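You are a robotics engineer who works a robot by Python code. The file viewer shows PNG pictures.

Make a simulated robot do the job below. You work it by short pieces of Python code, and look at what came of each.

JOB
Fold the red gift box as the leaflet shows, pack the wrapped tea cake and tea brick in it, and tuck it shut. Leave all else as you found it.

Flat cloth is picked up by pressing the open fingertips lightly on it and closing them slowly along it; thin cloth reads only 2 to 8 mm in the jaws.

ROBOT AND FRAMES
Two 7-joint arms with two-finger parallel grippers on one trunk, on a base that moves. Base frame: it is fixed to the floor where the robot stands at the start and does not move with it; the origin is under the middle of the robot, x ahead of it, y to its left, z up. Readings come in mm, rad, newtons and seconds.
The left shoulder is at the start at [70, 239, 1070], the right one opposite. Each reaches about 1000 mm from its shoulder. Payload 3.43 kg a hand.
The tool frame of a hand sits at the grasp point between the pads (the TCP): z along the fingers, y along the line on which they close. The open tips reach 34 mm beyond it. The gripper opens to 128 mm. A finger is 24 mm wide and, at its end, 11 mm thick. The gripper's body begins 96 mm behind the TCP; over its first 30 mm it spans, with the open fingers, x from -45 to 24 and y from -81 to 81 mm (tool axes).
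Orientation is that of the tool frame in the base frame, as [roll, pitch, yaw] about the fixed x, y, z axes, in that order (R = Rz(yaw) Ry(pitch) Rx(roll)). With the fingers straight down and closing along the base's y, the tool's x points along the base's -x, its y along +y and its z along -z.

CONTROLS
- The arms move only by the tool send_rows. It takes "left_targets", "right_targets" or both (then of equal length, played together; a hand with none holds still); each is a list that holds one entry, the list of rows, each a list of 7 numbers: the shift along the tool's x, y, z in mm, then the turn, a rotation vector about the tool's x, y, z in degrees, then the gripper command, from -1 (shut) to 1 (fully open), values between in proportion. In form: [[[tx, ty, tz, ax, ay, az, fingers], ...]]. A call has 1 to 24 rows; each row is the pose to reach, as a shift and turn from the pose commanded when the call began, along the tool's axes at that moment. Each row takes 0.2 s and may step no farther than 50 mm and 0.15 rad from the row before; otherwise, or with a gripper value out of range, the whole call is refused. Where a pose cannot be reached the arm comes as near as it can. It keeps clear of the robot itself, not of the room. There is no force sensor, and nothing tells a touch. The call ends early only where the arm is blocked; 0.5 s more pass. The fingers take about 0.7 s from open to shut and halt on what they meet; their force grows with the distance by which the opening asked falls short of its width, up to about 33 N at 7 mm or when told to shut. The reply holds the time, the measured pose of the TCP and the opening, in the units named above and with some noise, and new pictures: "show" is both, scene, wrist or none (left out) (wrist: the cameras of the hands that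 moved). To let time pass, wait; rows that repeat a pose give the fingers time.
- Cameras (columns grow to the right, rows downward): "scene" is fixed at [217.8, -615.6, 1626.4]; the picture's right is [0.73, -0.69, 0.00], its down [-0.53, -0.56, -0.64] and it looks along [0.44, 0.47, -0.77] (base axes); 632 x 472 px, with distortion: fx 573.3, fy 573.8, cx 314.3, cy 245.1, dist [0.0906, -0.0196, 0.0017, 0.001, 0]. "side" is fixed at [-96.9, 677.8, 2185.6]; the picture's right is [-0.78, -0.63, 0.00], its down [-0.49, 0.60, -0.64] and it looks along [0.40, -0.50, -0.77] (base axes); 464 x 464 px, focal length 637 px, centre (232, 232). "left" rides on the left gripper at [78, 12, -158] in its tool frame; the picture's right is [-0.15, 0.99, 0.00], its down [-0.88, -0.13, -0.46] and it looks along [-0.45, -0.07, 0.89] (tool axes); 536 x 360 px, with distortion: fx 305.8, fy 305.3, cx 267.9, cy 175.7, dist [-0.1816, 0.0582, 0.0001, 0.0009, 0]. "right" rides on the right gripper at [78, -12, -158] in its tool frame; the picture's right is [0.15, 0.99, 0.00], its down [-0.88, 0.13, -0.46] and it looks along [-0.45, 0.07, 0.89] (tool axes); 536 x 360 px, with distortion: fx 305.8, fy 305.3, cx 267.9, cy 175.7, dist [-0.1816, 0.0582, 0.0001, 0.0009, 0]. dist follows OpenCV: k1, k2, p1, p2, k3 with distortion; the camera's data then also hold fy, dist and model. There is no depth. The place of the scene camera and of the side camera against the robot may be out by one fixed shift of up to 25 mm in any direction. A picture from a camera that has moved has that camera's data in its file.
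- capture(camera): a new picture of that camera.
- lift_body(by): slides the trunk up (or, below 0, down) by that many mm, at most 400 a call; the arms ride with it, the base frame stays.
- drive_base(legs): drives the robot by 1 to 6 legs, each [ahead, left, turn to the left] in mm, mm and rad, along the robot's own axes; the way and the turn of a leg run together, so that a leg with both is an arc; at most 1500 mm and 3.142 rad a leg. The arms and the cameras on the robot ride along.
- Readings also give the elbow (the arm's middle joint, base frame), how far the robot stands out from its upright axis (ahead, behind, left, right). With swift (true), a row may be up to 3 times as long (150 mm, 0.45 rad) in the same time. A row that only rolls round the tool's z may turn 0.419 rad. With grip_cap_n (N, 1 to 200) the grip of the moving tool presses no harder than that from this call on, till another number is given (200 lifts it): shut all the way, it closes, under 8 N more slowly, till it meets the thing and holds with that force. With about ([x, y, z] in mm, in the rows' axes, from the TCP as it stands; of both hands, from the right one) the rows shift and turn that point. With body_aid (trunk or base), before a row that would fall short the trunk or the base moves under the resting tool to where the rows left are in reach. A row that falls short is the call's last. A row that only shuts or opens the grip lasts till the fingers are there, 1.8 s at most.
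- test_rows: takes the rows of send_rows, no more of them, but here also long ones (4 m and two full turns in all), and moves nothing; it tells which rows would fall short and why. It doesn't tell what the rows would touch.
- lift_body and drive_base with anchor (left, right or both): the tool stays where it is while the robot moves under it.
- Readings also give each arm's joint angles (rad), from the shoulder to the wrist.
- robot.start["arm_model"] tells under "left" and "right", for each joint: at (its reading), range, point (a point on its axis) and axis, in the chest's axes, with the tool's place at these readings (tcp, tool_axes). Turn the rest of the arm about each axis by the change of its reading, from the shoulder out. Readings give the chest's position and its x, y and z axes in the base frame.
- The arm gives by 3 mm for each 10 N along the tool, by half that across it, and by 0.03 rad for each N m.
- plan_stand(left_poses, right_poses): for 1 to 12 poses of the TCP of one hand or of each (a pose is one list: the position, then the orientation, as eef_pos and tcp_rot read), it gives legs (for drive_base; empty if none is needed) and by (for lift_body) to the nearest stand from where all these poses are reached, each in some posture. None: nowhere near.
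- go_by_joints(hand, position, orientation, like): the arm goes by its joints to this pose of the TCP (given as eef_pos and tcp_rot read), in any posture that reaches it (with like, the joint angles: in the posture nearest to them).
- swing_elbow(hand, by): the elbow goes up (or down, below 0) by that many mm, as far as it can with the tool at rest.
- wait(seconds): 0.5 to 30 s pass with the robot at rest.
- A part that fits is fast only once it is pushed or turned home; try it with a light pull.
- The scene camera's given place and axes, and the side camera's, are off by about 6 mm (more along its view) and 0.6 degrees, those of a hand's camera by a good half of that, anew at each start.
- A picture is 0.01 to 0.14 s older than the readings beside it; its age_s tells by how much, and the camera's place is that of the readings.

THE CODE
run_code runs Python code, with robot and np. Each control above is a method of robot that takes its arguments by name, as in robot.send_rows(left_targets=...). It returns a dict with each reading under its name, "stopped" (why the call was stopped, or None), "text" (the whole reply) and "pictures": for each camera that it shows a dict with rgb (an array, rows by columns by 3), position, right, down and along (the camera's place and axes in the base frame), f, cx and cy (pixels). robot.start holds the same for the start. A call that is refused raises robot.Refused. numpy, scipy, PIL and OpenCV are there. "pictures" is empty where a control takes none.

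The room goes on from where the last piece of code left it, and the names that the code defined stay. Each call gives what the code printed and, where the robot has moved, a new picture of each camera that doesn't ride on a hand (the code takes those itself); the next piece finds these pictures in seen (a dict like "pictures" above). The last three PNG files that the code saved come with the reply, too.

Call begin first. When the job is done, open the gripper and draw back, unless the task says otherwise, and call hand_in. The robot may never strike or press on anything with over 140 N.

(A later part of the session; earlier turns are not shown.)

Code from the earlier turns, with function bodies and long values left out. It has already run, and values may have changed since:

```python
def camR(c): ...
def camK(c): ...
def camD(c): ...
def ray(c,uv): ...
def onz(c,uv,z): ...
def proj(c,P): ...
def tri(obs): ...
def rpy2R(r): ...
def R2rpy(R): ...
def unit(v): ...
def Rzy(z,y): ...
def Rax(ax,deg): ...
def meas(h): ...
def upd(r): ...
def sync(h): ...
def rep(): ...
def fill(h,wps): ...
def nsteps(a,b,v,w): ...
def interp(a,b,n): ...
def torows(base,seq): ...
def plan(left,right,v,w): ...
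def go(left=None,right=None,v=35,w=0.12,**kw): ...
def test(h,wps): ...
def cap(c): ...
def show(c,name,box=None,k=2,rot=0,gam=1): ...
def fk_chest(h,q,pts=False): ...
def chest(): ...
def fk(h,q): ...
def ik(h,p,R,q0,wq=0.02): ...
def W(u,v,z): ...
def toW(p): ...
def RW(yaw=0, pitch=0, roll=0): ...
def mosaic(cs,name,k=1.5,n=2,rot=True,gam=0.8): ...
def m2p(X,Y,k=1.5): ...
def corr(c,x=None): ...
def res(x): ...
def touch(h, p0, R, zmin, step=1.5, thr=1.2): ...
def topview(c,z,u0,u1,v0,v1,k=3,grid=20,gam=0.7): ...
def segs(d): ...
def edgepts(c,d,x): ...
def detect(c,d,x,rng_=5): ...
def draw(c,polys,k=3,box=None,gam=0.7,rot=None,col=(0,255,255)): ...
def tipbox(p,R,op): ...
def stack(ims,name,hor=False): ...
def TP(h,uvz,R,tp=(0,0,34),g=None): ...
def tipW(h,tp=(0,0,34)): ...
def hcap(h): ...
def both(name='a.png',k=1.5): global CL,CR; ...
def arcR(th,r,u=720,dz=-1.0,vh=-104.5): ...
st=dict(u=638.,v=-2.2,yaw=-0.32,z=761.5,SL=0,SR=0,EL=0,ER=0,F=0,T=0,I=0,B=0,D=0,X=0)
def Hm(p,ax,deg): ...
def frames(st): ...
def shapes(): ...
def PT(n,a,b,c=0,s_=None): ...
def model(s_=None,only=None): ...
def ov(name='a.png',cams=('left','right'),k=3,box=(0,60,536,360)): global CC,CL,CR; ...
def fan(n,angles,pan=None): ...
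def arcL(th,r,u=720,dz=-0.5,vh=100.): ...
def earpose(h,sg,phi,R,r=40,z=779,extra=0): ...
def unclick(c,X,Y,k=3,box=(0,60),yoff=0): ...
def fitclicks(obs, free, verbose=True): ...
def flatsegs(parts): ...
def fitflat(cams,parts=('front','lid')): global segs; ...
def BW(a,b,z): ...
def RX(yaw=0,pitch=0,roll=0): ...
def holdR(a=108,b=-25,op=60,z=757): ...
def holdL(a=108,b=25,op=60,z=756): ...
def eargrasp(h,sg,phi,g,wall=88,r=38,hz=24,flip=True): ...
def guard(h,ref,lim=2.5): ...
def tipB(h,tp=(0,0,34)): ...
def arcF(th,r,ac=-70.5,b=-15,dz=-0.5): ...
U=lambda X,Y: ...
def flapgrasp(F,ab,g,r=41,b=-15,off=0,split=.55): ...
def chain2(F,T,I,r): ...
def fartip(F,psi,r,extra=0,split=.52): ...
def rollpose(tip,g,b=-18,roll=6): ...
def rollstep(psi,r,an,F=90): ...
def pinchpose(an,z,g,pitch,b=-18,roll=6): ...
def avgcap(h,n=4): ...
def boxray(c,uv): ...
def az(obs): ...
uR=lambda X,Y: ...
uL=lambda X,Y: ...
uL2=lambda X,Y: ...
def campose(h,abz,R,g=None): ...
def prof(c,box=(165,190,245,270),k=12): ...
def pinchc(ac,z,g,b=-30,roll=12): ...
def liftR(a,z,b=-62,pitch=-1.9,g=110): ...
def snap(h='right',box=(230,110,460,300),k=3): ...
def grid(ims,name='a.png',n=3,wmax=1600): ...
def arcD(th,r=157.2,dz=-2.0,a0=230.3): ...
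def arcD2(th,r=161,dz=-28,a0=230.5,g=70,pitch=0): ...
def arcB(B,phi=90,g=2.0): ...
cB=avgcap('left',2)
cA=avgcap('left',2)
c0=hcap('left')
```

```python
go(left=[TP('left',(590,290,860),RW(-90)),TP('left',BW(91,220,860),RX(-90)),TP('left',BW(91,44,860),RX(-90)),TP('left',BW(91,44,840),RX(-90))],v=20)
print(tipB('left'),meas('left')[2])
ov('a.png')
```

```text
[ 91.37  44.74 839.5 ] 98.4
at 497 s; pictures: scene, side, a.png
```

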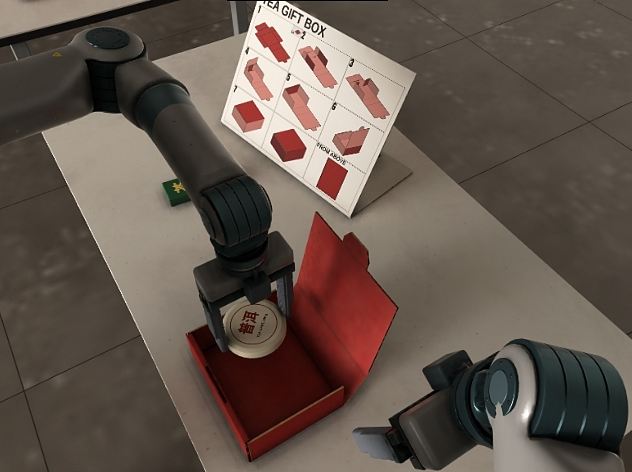

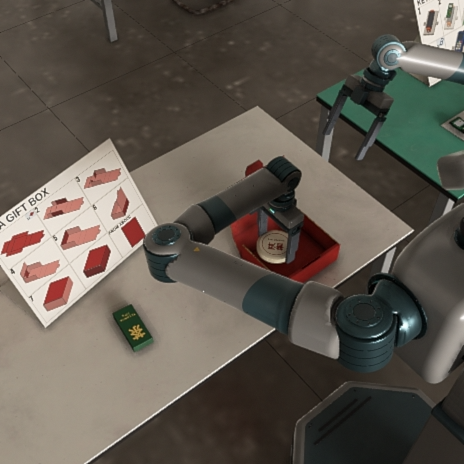

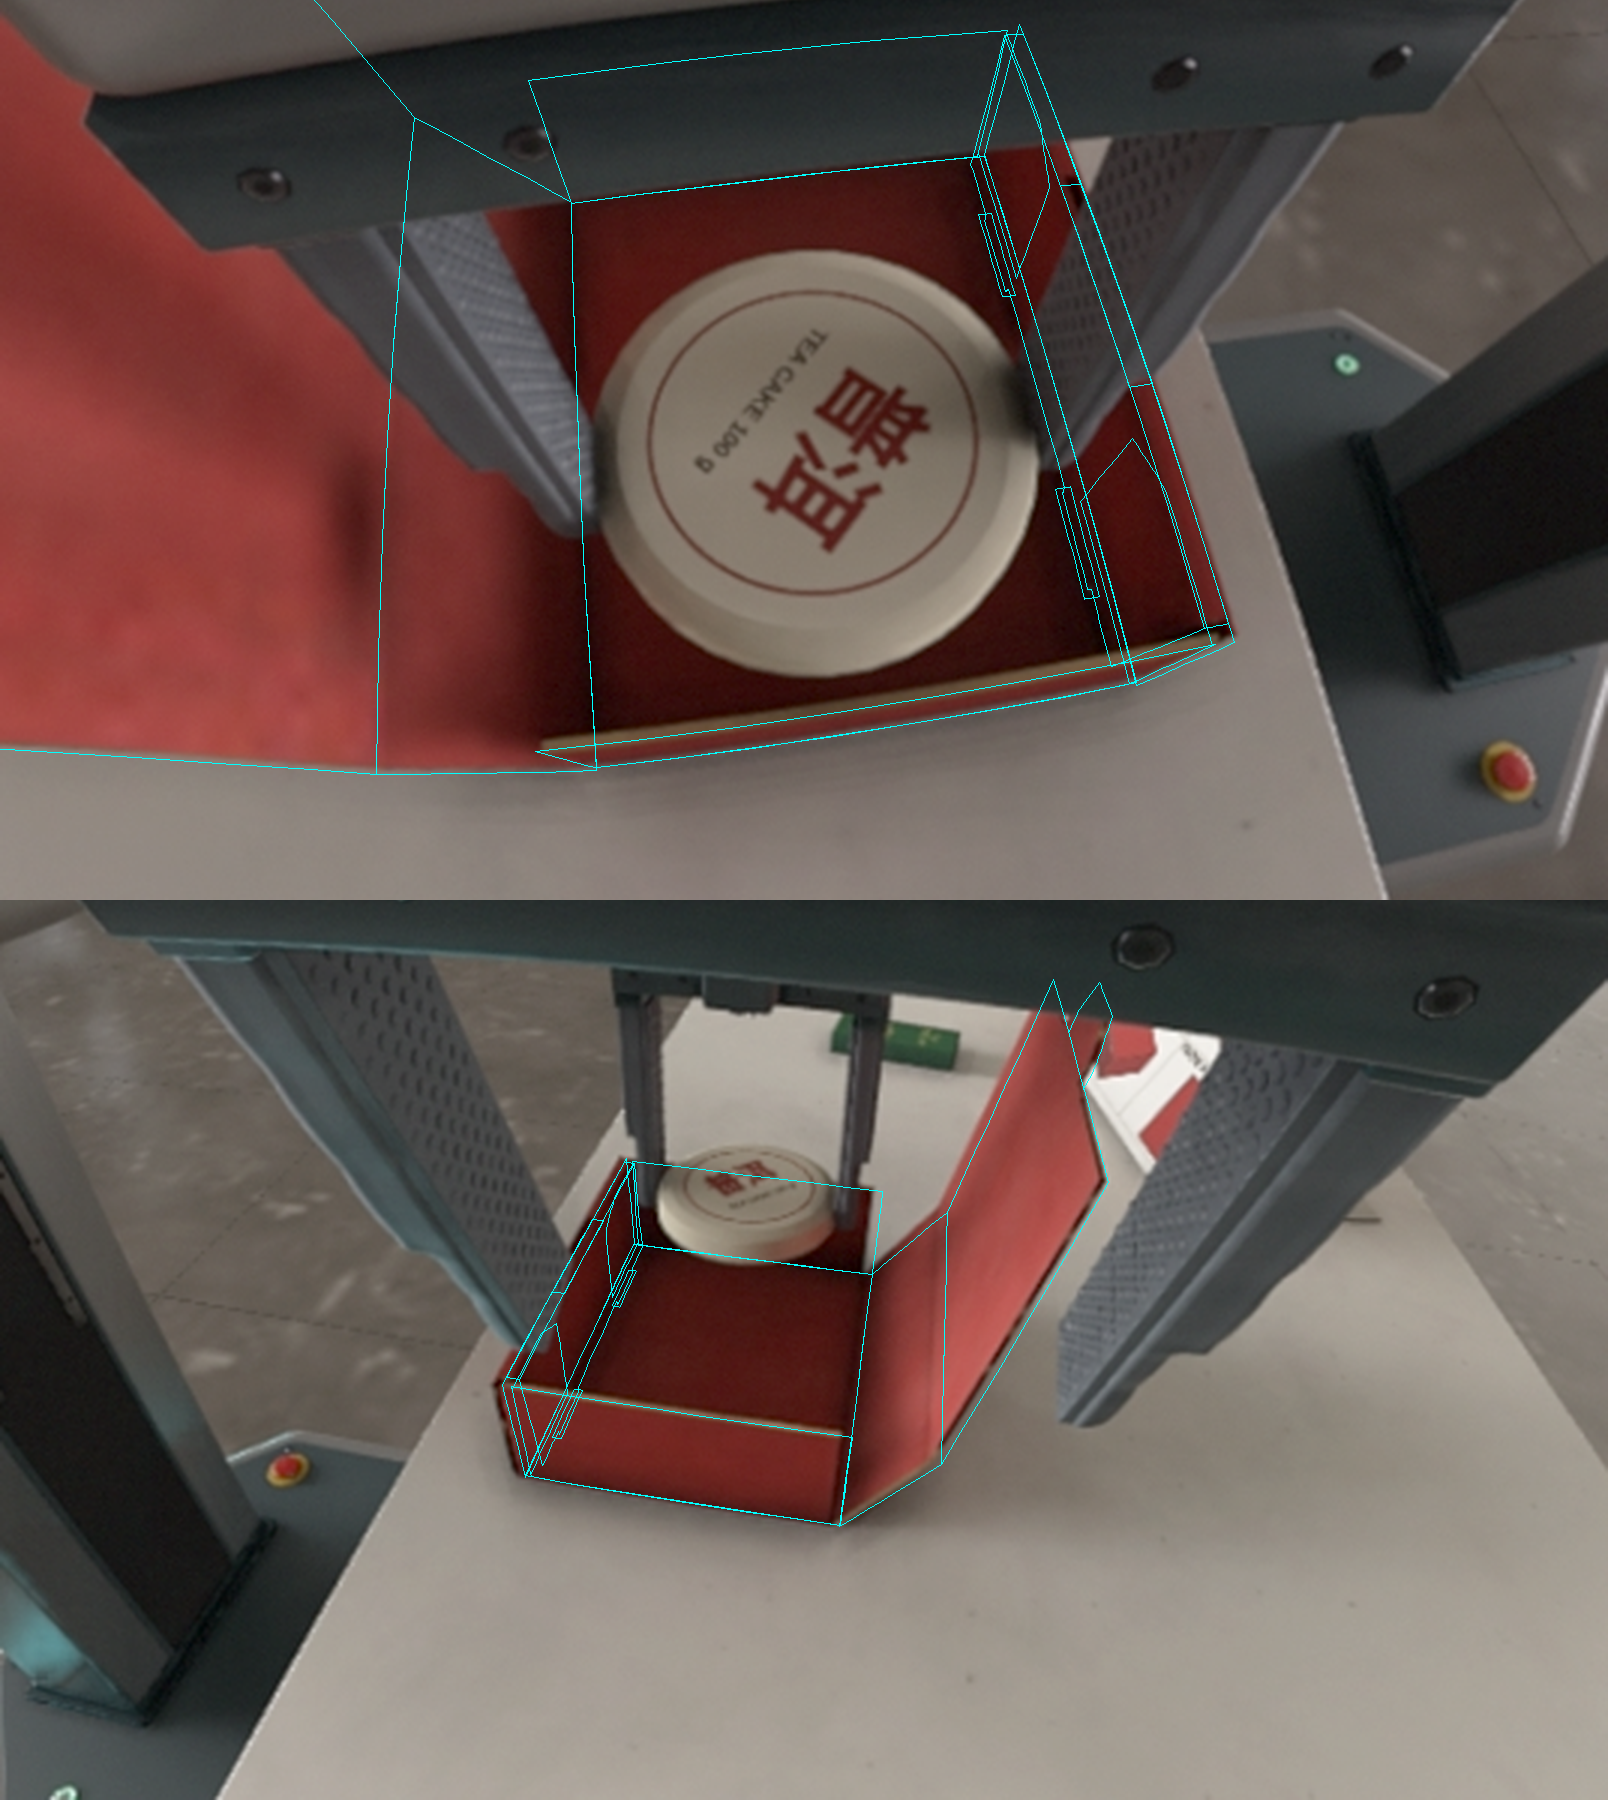

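```python
go(left=[TP('left',BW(90,41.5,835),RX(-90)),TP('left',BW(90,41.5,790),RX(-90)),TP('left',BW(90,44.5,772),RX(-90))],v=10)
print(tipB('left'))
go(left=[TP('left',BW(90,44.5,765.8),RX(-90))],v=3)
print(tipB('left'));c0=hcap('left')
go(left=[TP('left',BW(90,44.5,765.8),RX(-90),g=107)]);upd(robot.wait(seconds=.5))
print(meas('left')[2])
go(left=[TP('left',BW(90,44.5,795),RX(-90))],v=8)
go(left=[TP('left',BW(90,44.5,860),RX(-90))],v=20)
stack([draw(c,model(),k=3,box=(0,60,536,360)) for c in (c0,hcap('left'))],'a.png')
```

```text
[ 89.59  46.09 771.1 ]
[ 90.89  45.47 767.6 ]
107.4
at 503 s; pictures: scene, side, a.png
```

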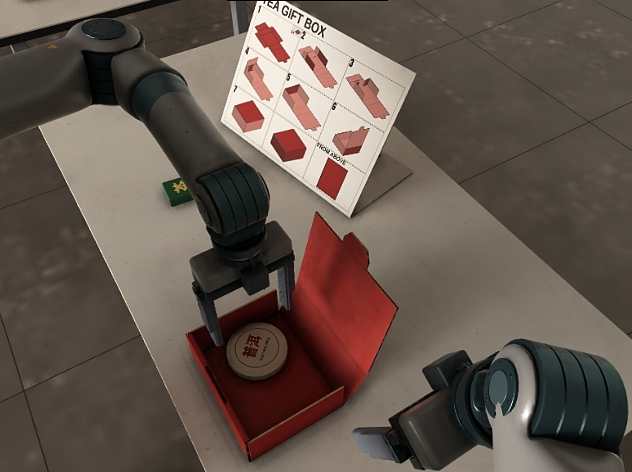

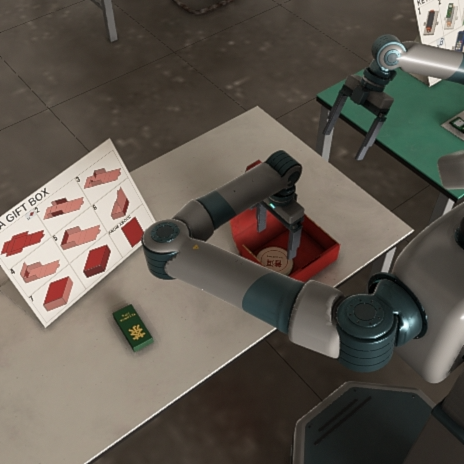

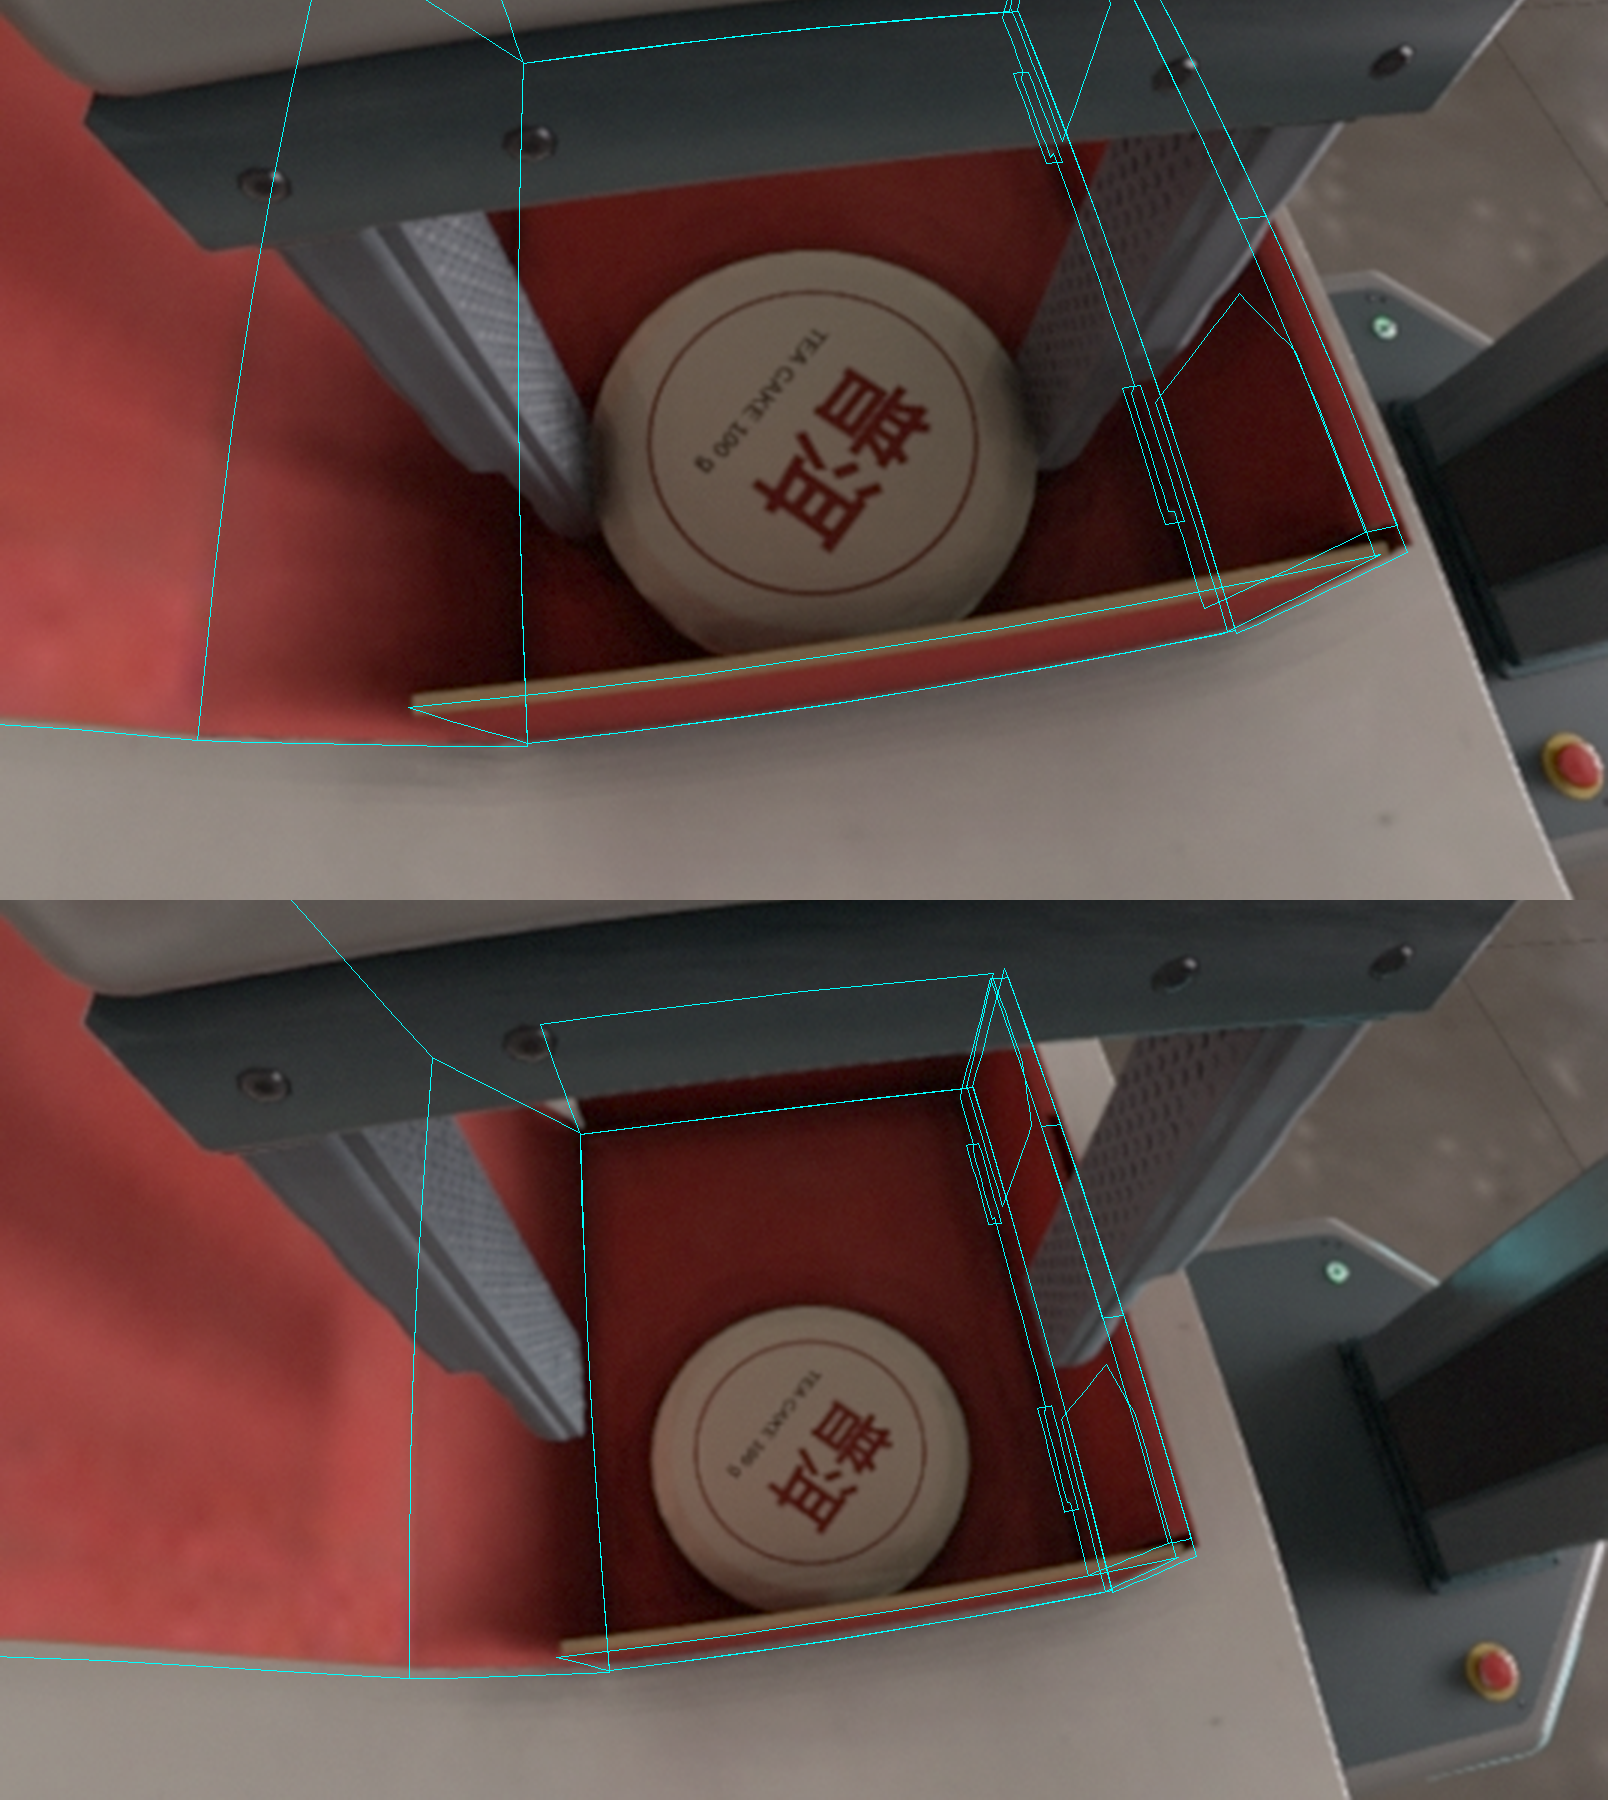

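```python
go(left=[TP('left',BW(85,230,870),RX(-80),g=80),TP('left',(540,400,860),RW(-30)),TP('left',(575,451,805),RW(-6.5))],v=25)
cB=avgcap('left',2)
stack([draw(cB,[],k=3,box=(0,60,536,360)),topview(cB,782,490,660,380,520,k=4)],'a.png')
print(tipW('left'))
```

```text
[574.53 451.6  805.3 ]
at 508 s; pictures: scene, side, a.png
```

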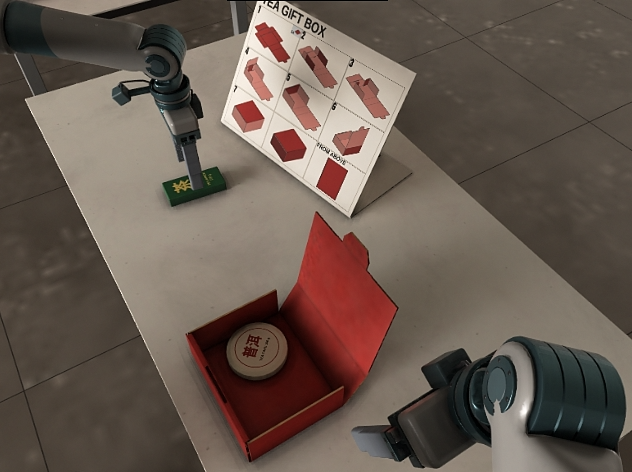

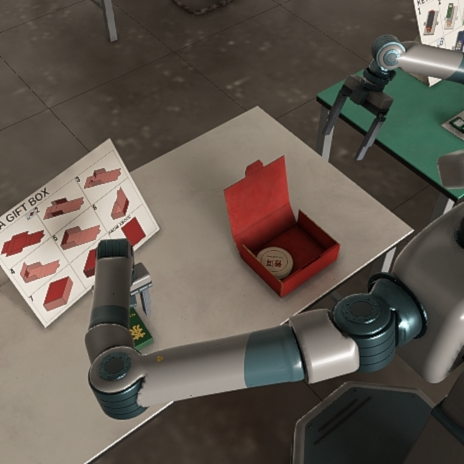

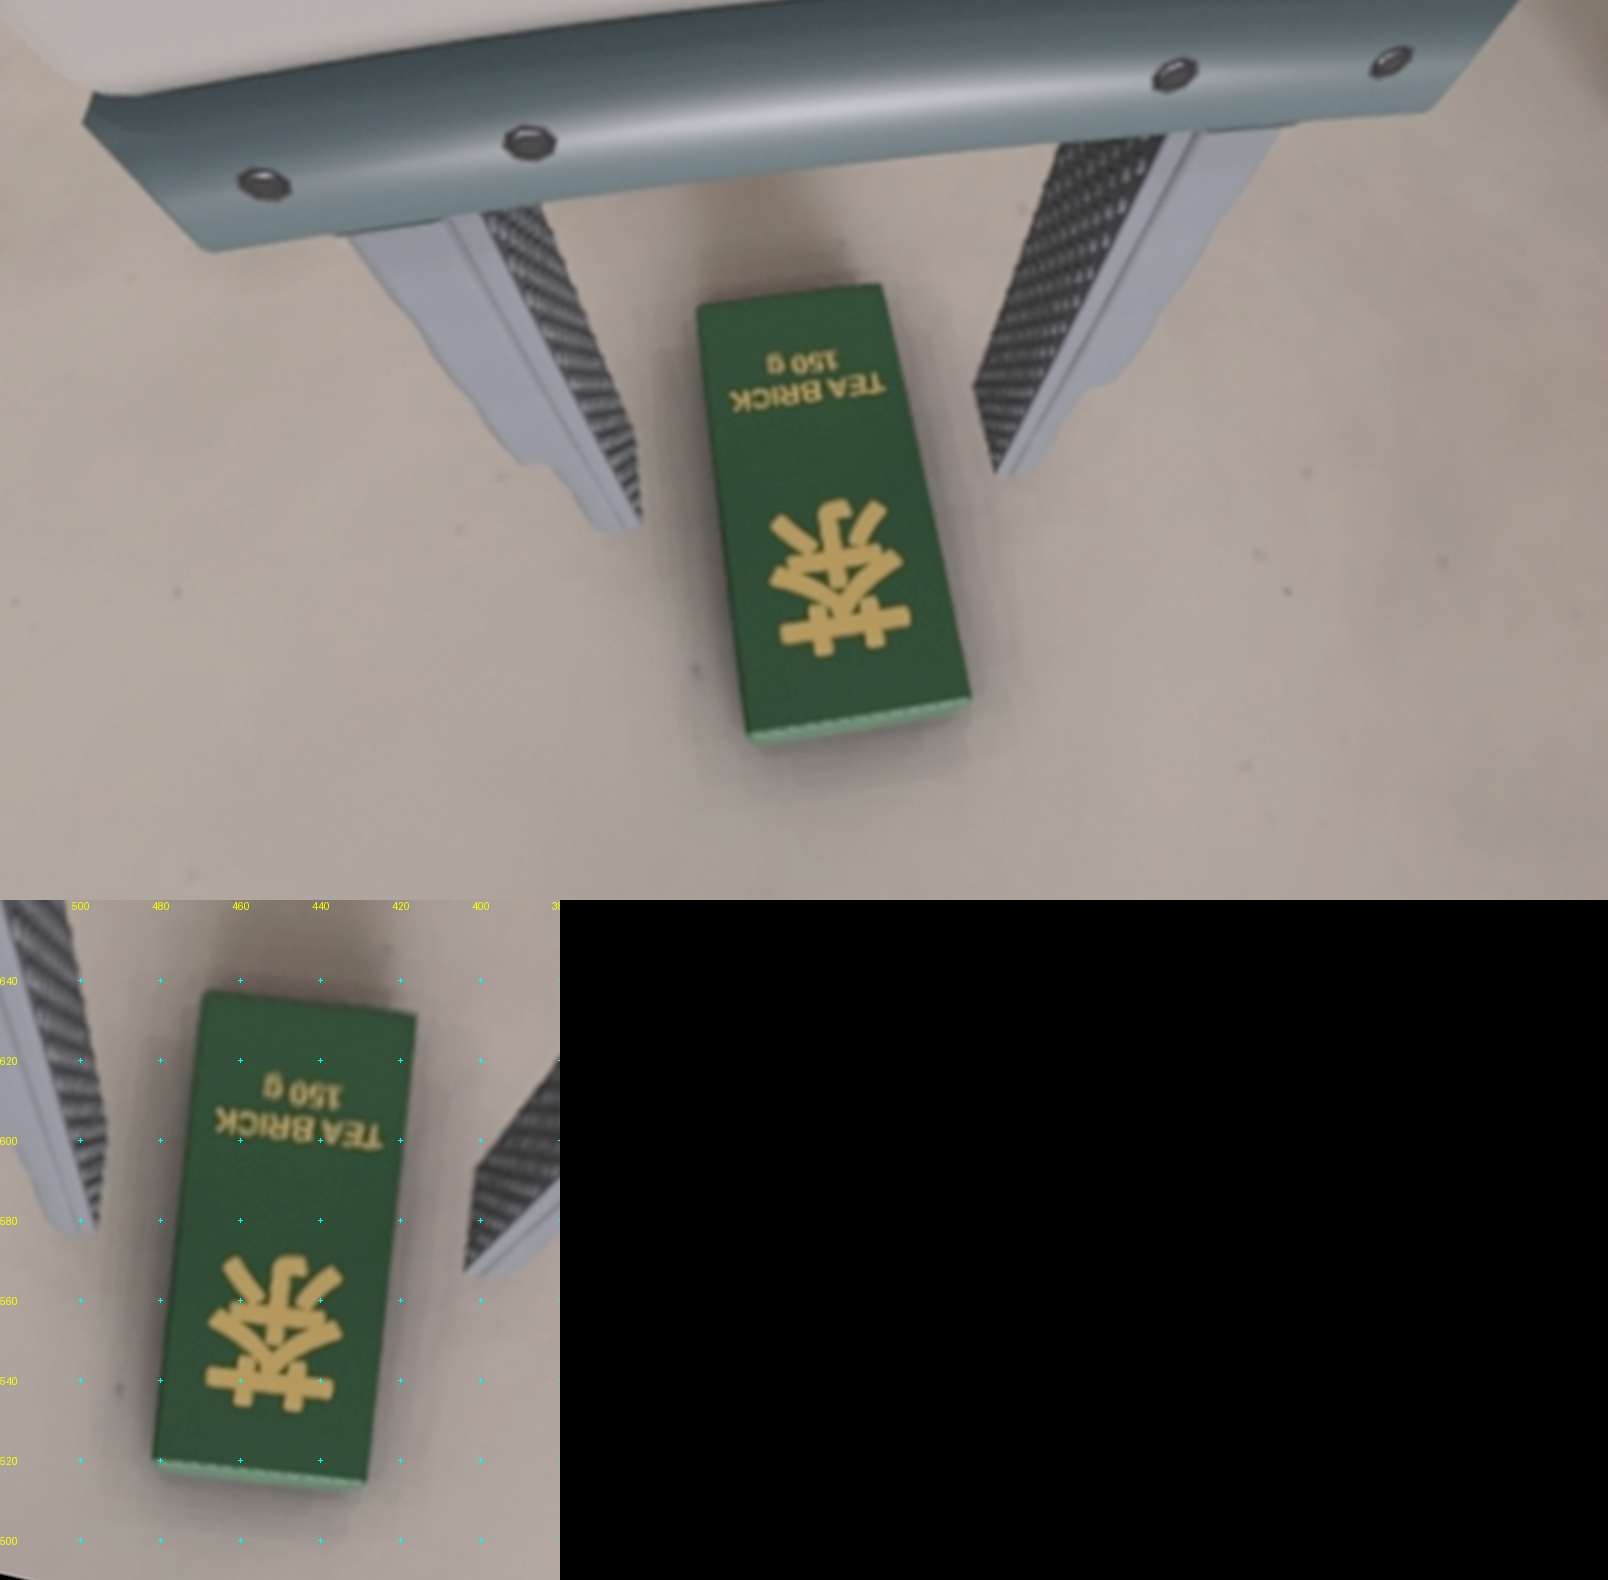

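```python
go(left=[TP('left',(574.5,449,790),RW(-6.3)),TP('left',(574.5,449,765.5),RW(-6.3))],v=10)
go(left=[TP('left',(574.5,449,765.5),RW(-6.3),g=63)])
go(left=[TP('left',(574.5,449,765.5),RW(-6.3),g=40)],grip_cap_n=15);upd(robot.wait(seconds=.8))
print(tipW('left'),meas('left')[2])
go(left=[TP('left',(574.5,449,790),RW(-6.3))],v=8)
print(tipW('left'),meas('left')[2])
assert meas('left')[2]>48
go(left=[TP('left',(560,440,865),RW(-6.3)),TP('left',BW(78,250,865),RX(0)),TP('left',BW(78,-48,865),RX(0)),TP('left',BW(78,-48,842),RX(0))],v=22)
print(tipB('left'),meas('left')[2])
ov('a.png')
```

```text
[574.67 448.69 765.3 ] 54.6
[575.93 449.47 789.7 ] 54.6
[ 78.08 -47.25 841.9 ] 54.6
at 522 s; pictures: scene, side, a.png
```

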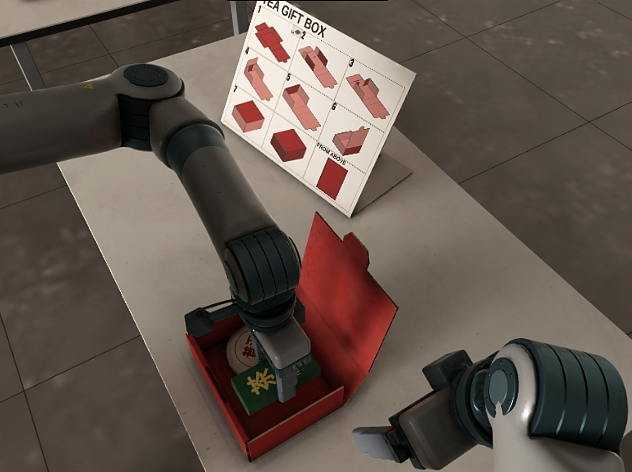

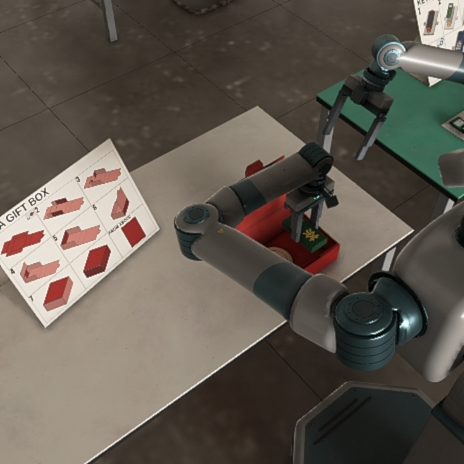

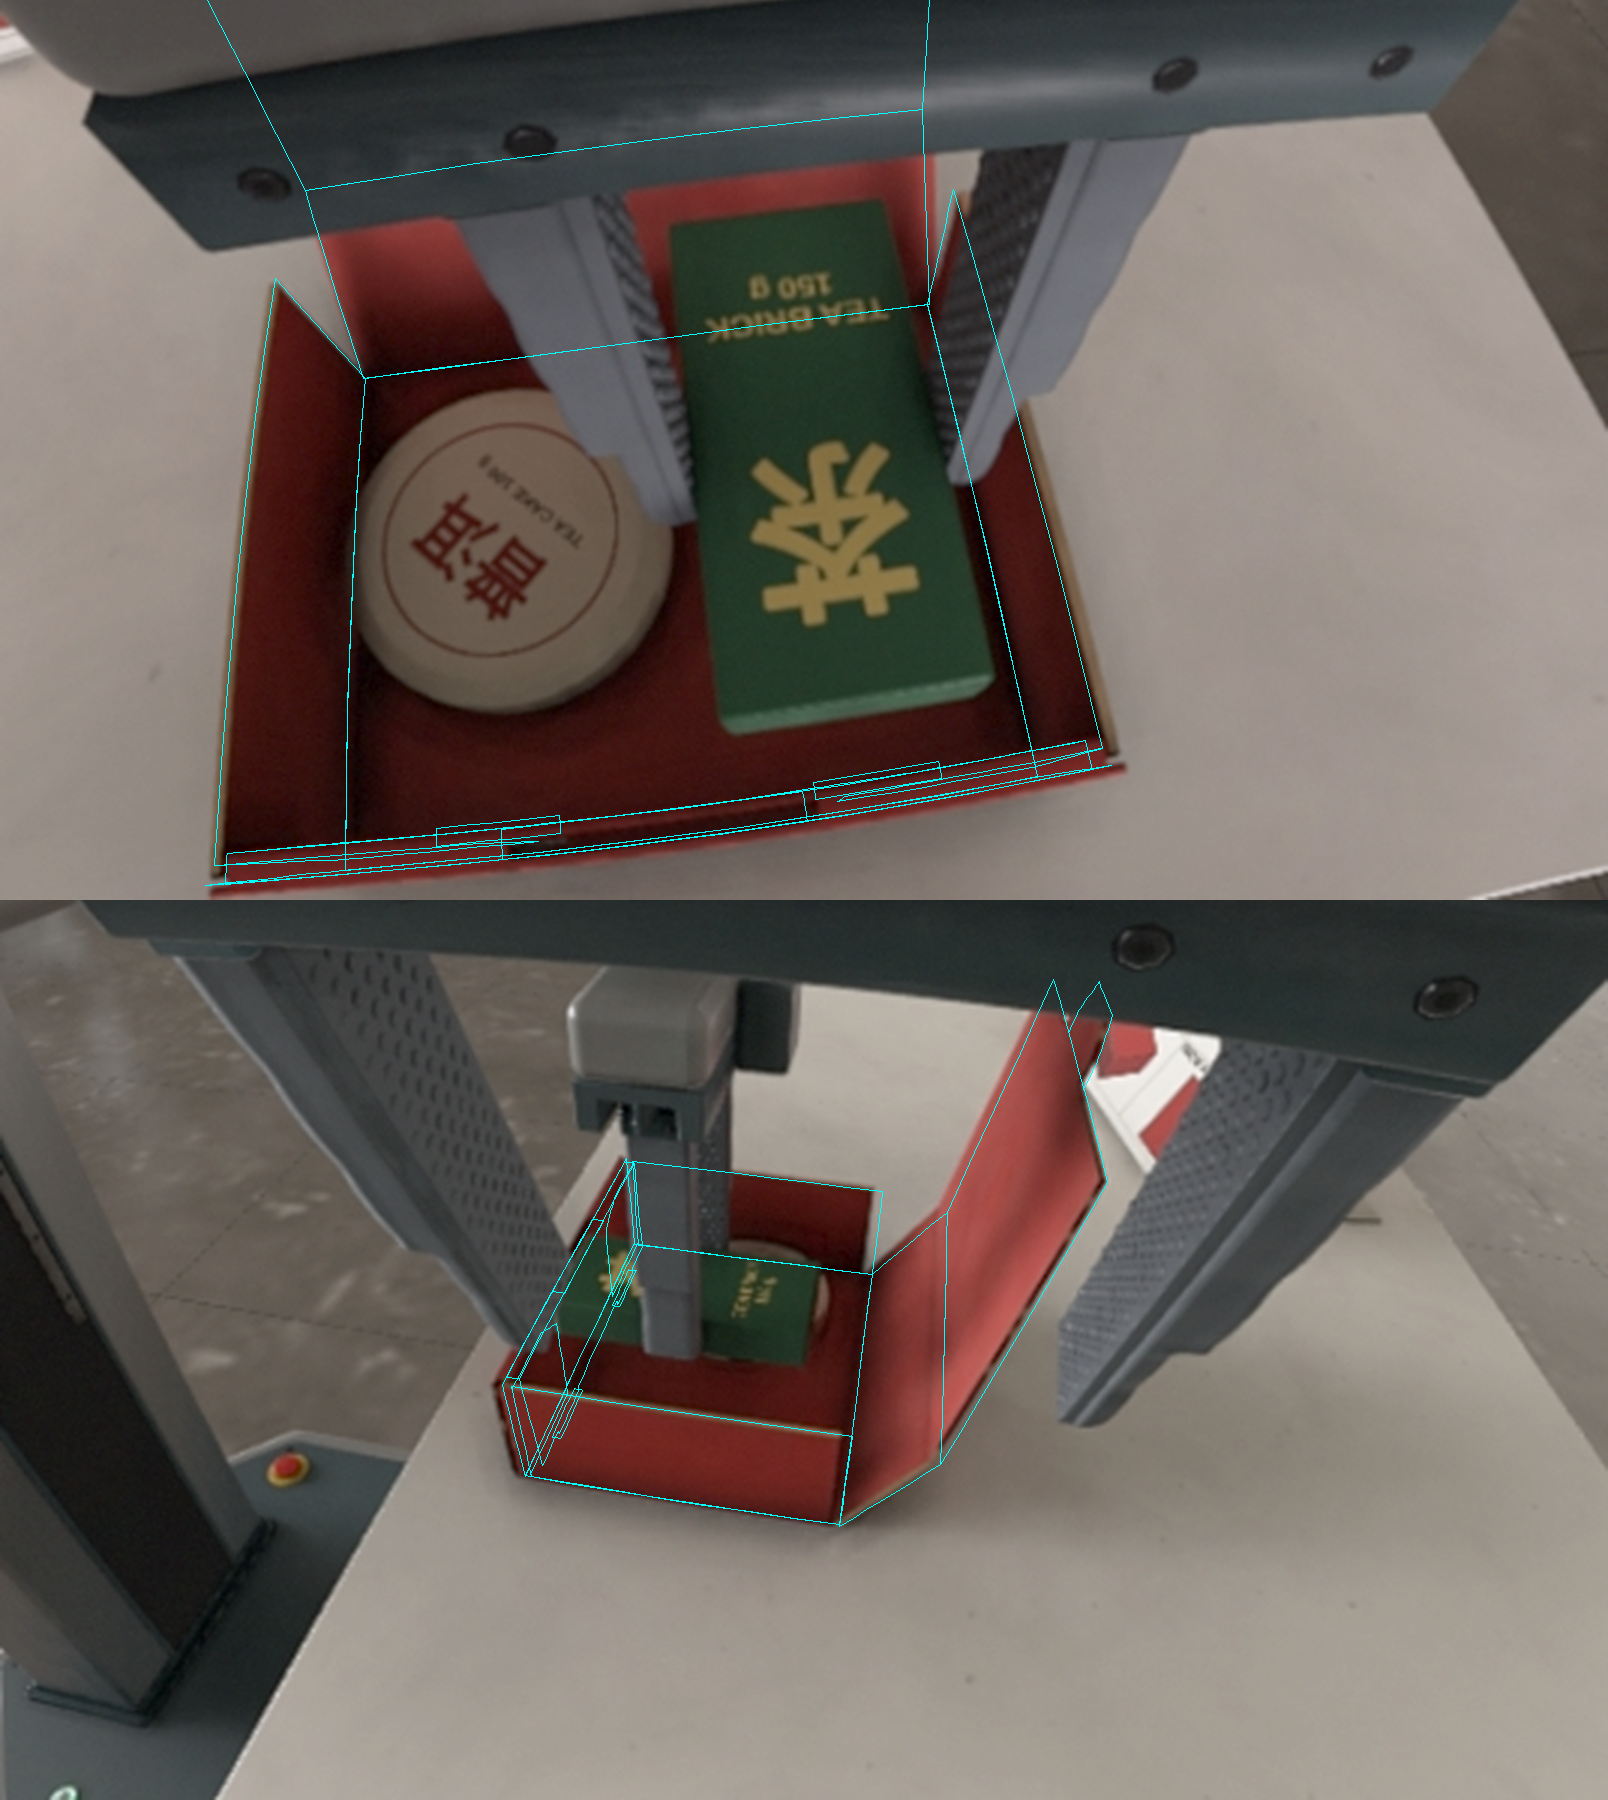

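```python
c=CC['left'];print(toW(onz(corr(c),unclick(c,673,540),774))-[st['u'],st['v'],0])
go(left=[TP('left',BW(80,-51,835),RX(0)),TP('left',BW(80,-51,795),RX(0))],v=10)
c0=hcap('left');print(tipB('left'))
go(left=[TP('left',BW(80,-51,775),RX(0))],v=6);print(tipB('left'))
go(left=[TP('left',BW(80,-51,767.8),RX(0))],v=3);print(tipB('left'))
c1=hcap('left')
stack([draw(c,model(),k=3,box=(0,60,536,360)) for c in (c0,c1)],'a.png')
```

```text
[ 84.19  -5.33 774.  ]
[ 80.9  -50.43 795.7 ]
[ 80.72 -50.13 775.7 ]
[ 80.31 -50.92 767.5 ]
at 525 s; pictures: scene, side, a.png
```

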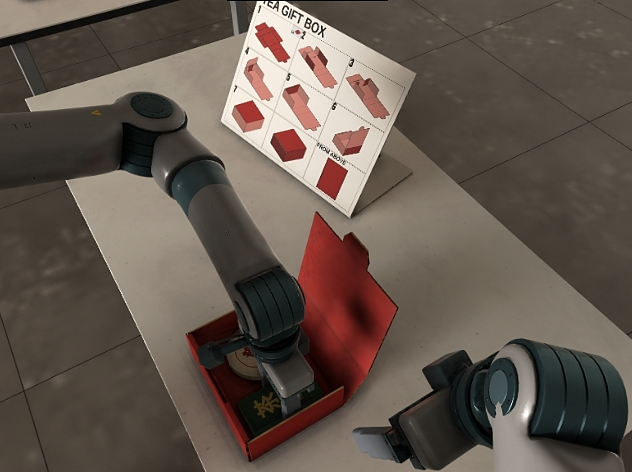

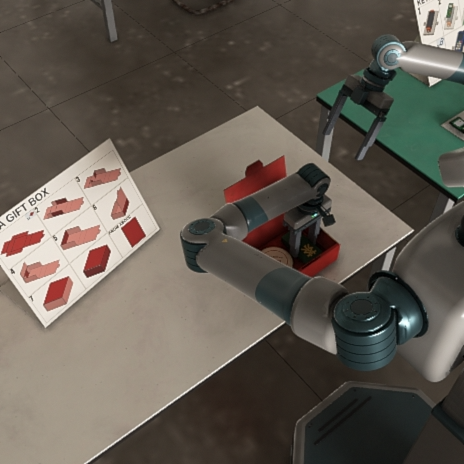

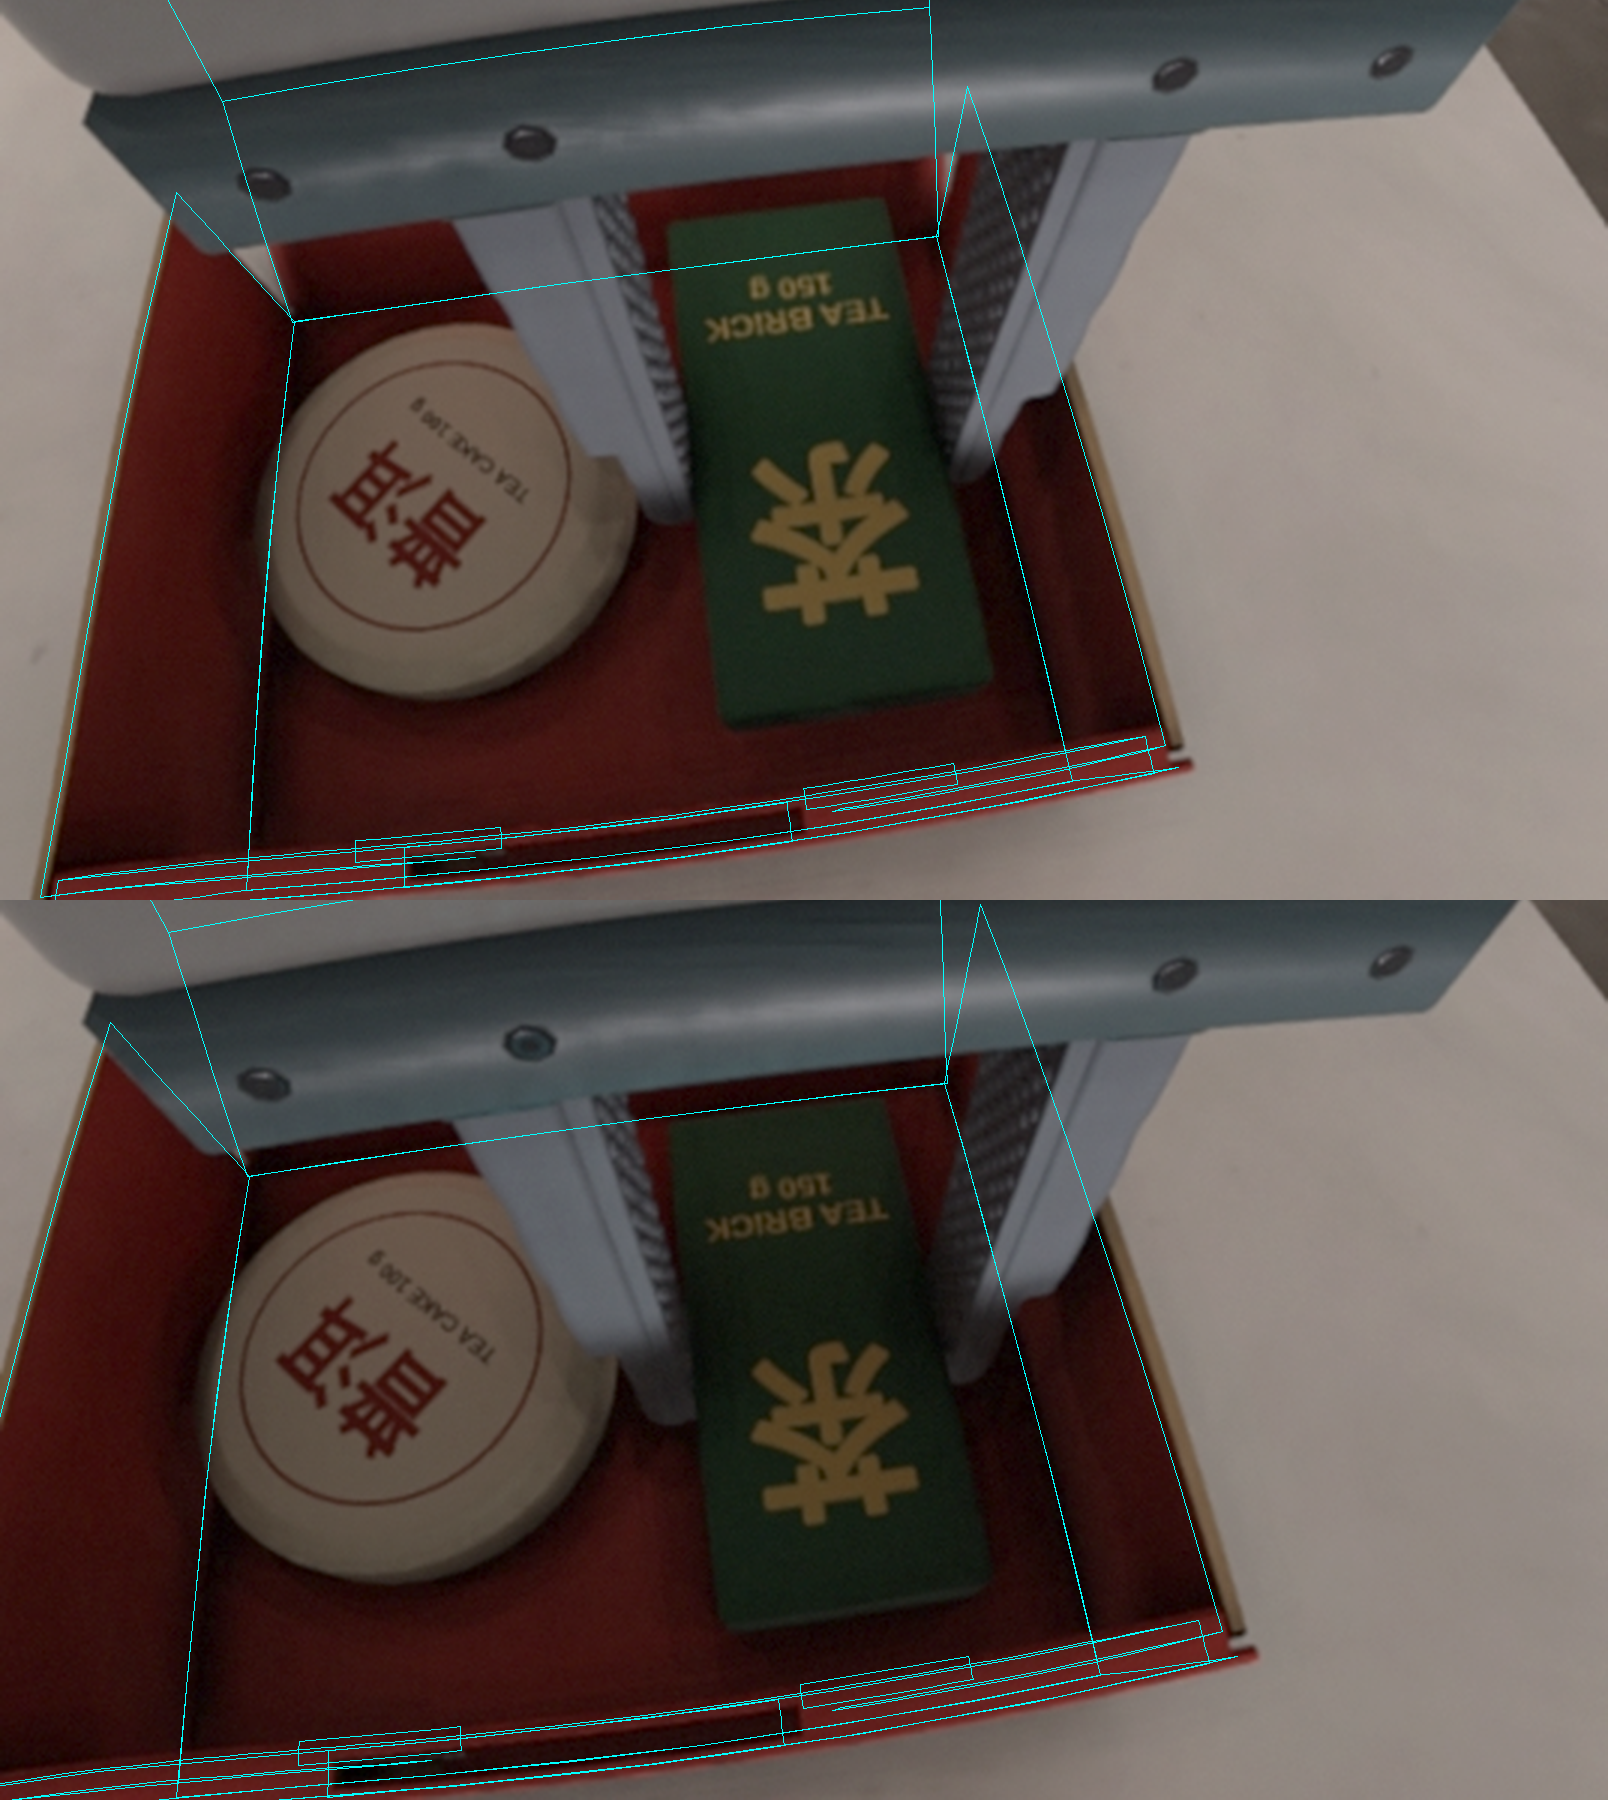

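```python
go(left=[TP('left',BW(80,-51,767.8),RX(0),g=61)]);upd(robot.wait(seconds=.6))
print(meas('left')[2])
go(left=[TP('left',BW(80,-51,800),RX(0))],v=7)
go(left=[TP('left',BW(80,-48,850),RX(0)),TP('left',BW(60,0,880),RX(0),g=100)],v=18,grip_cap_n=200)
ov('a.png')
```

```text
60.8
at 530 s; pictures: scene, side, a.png
```

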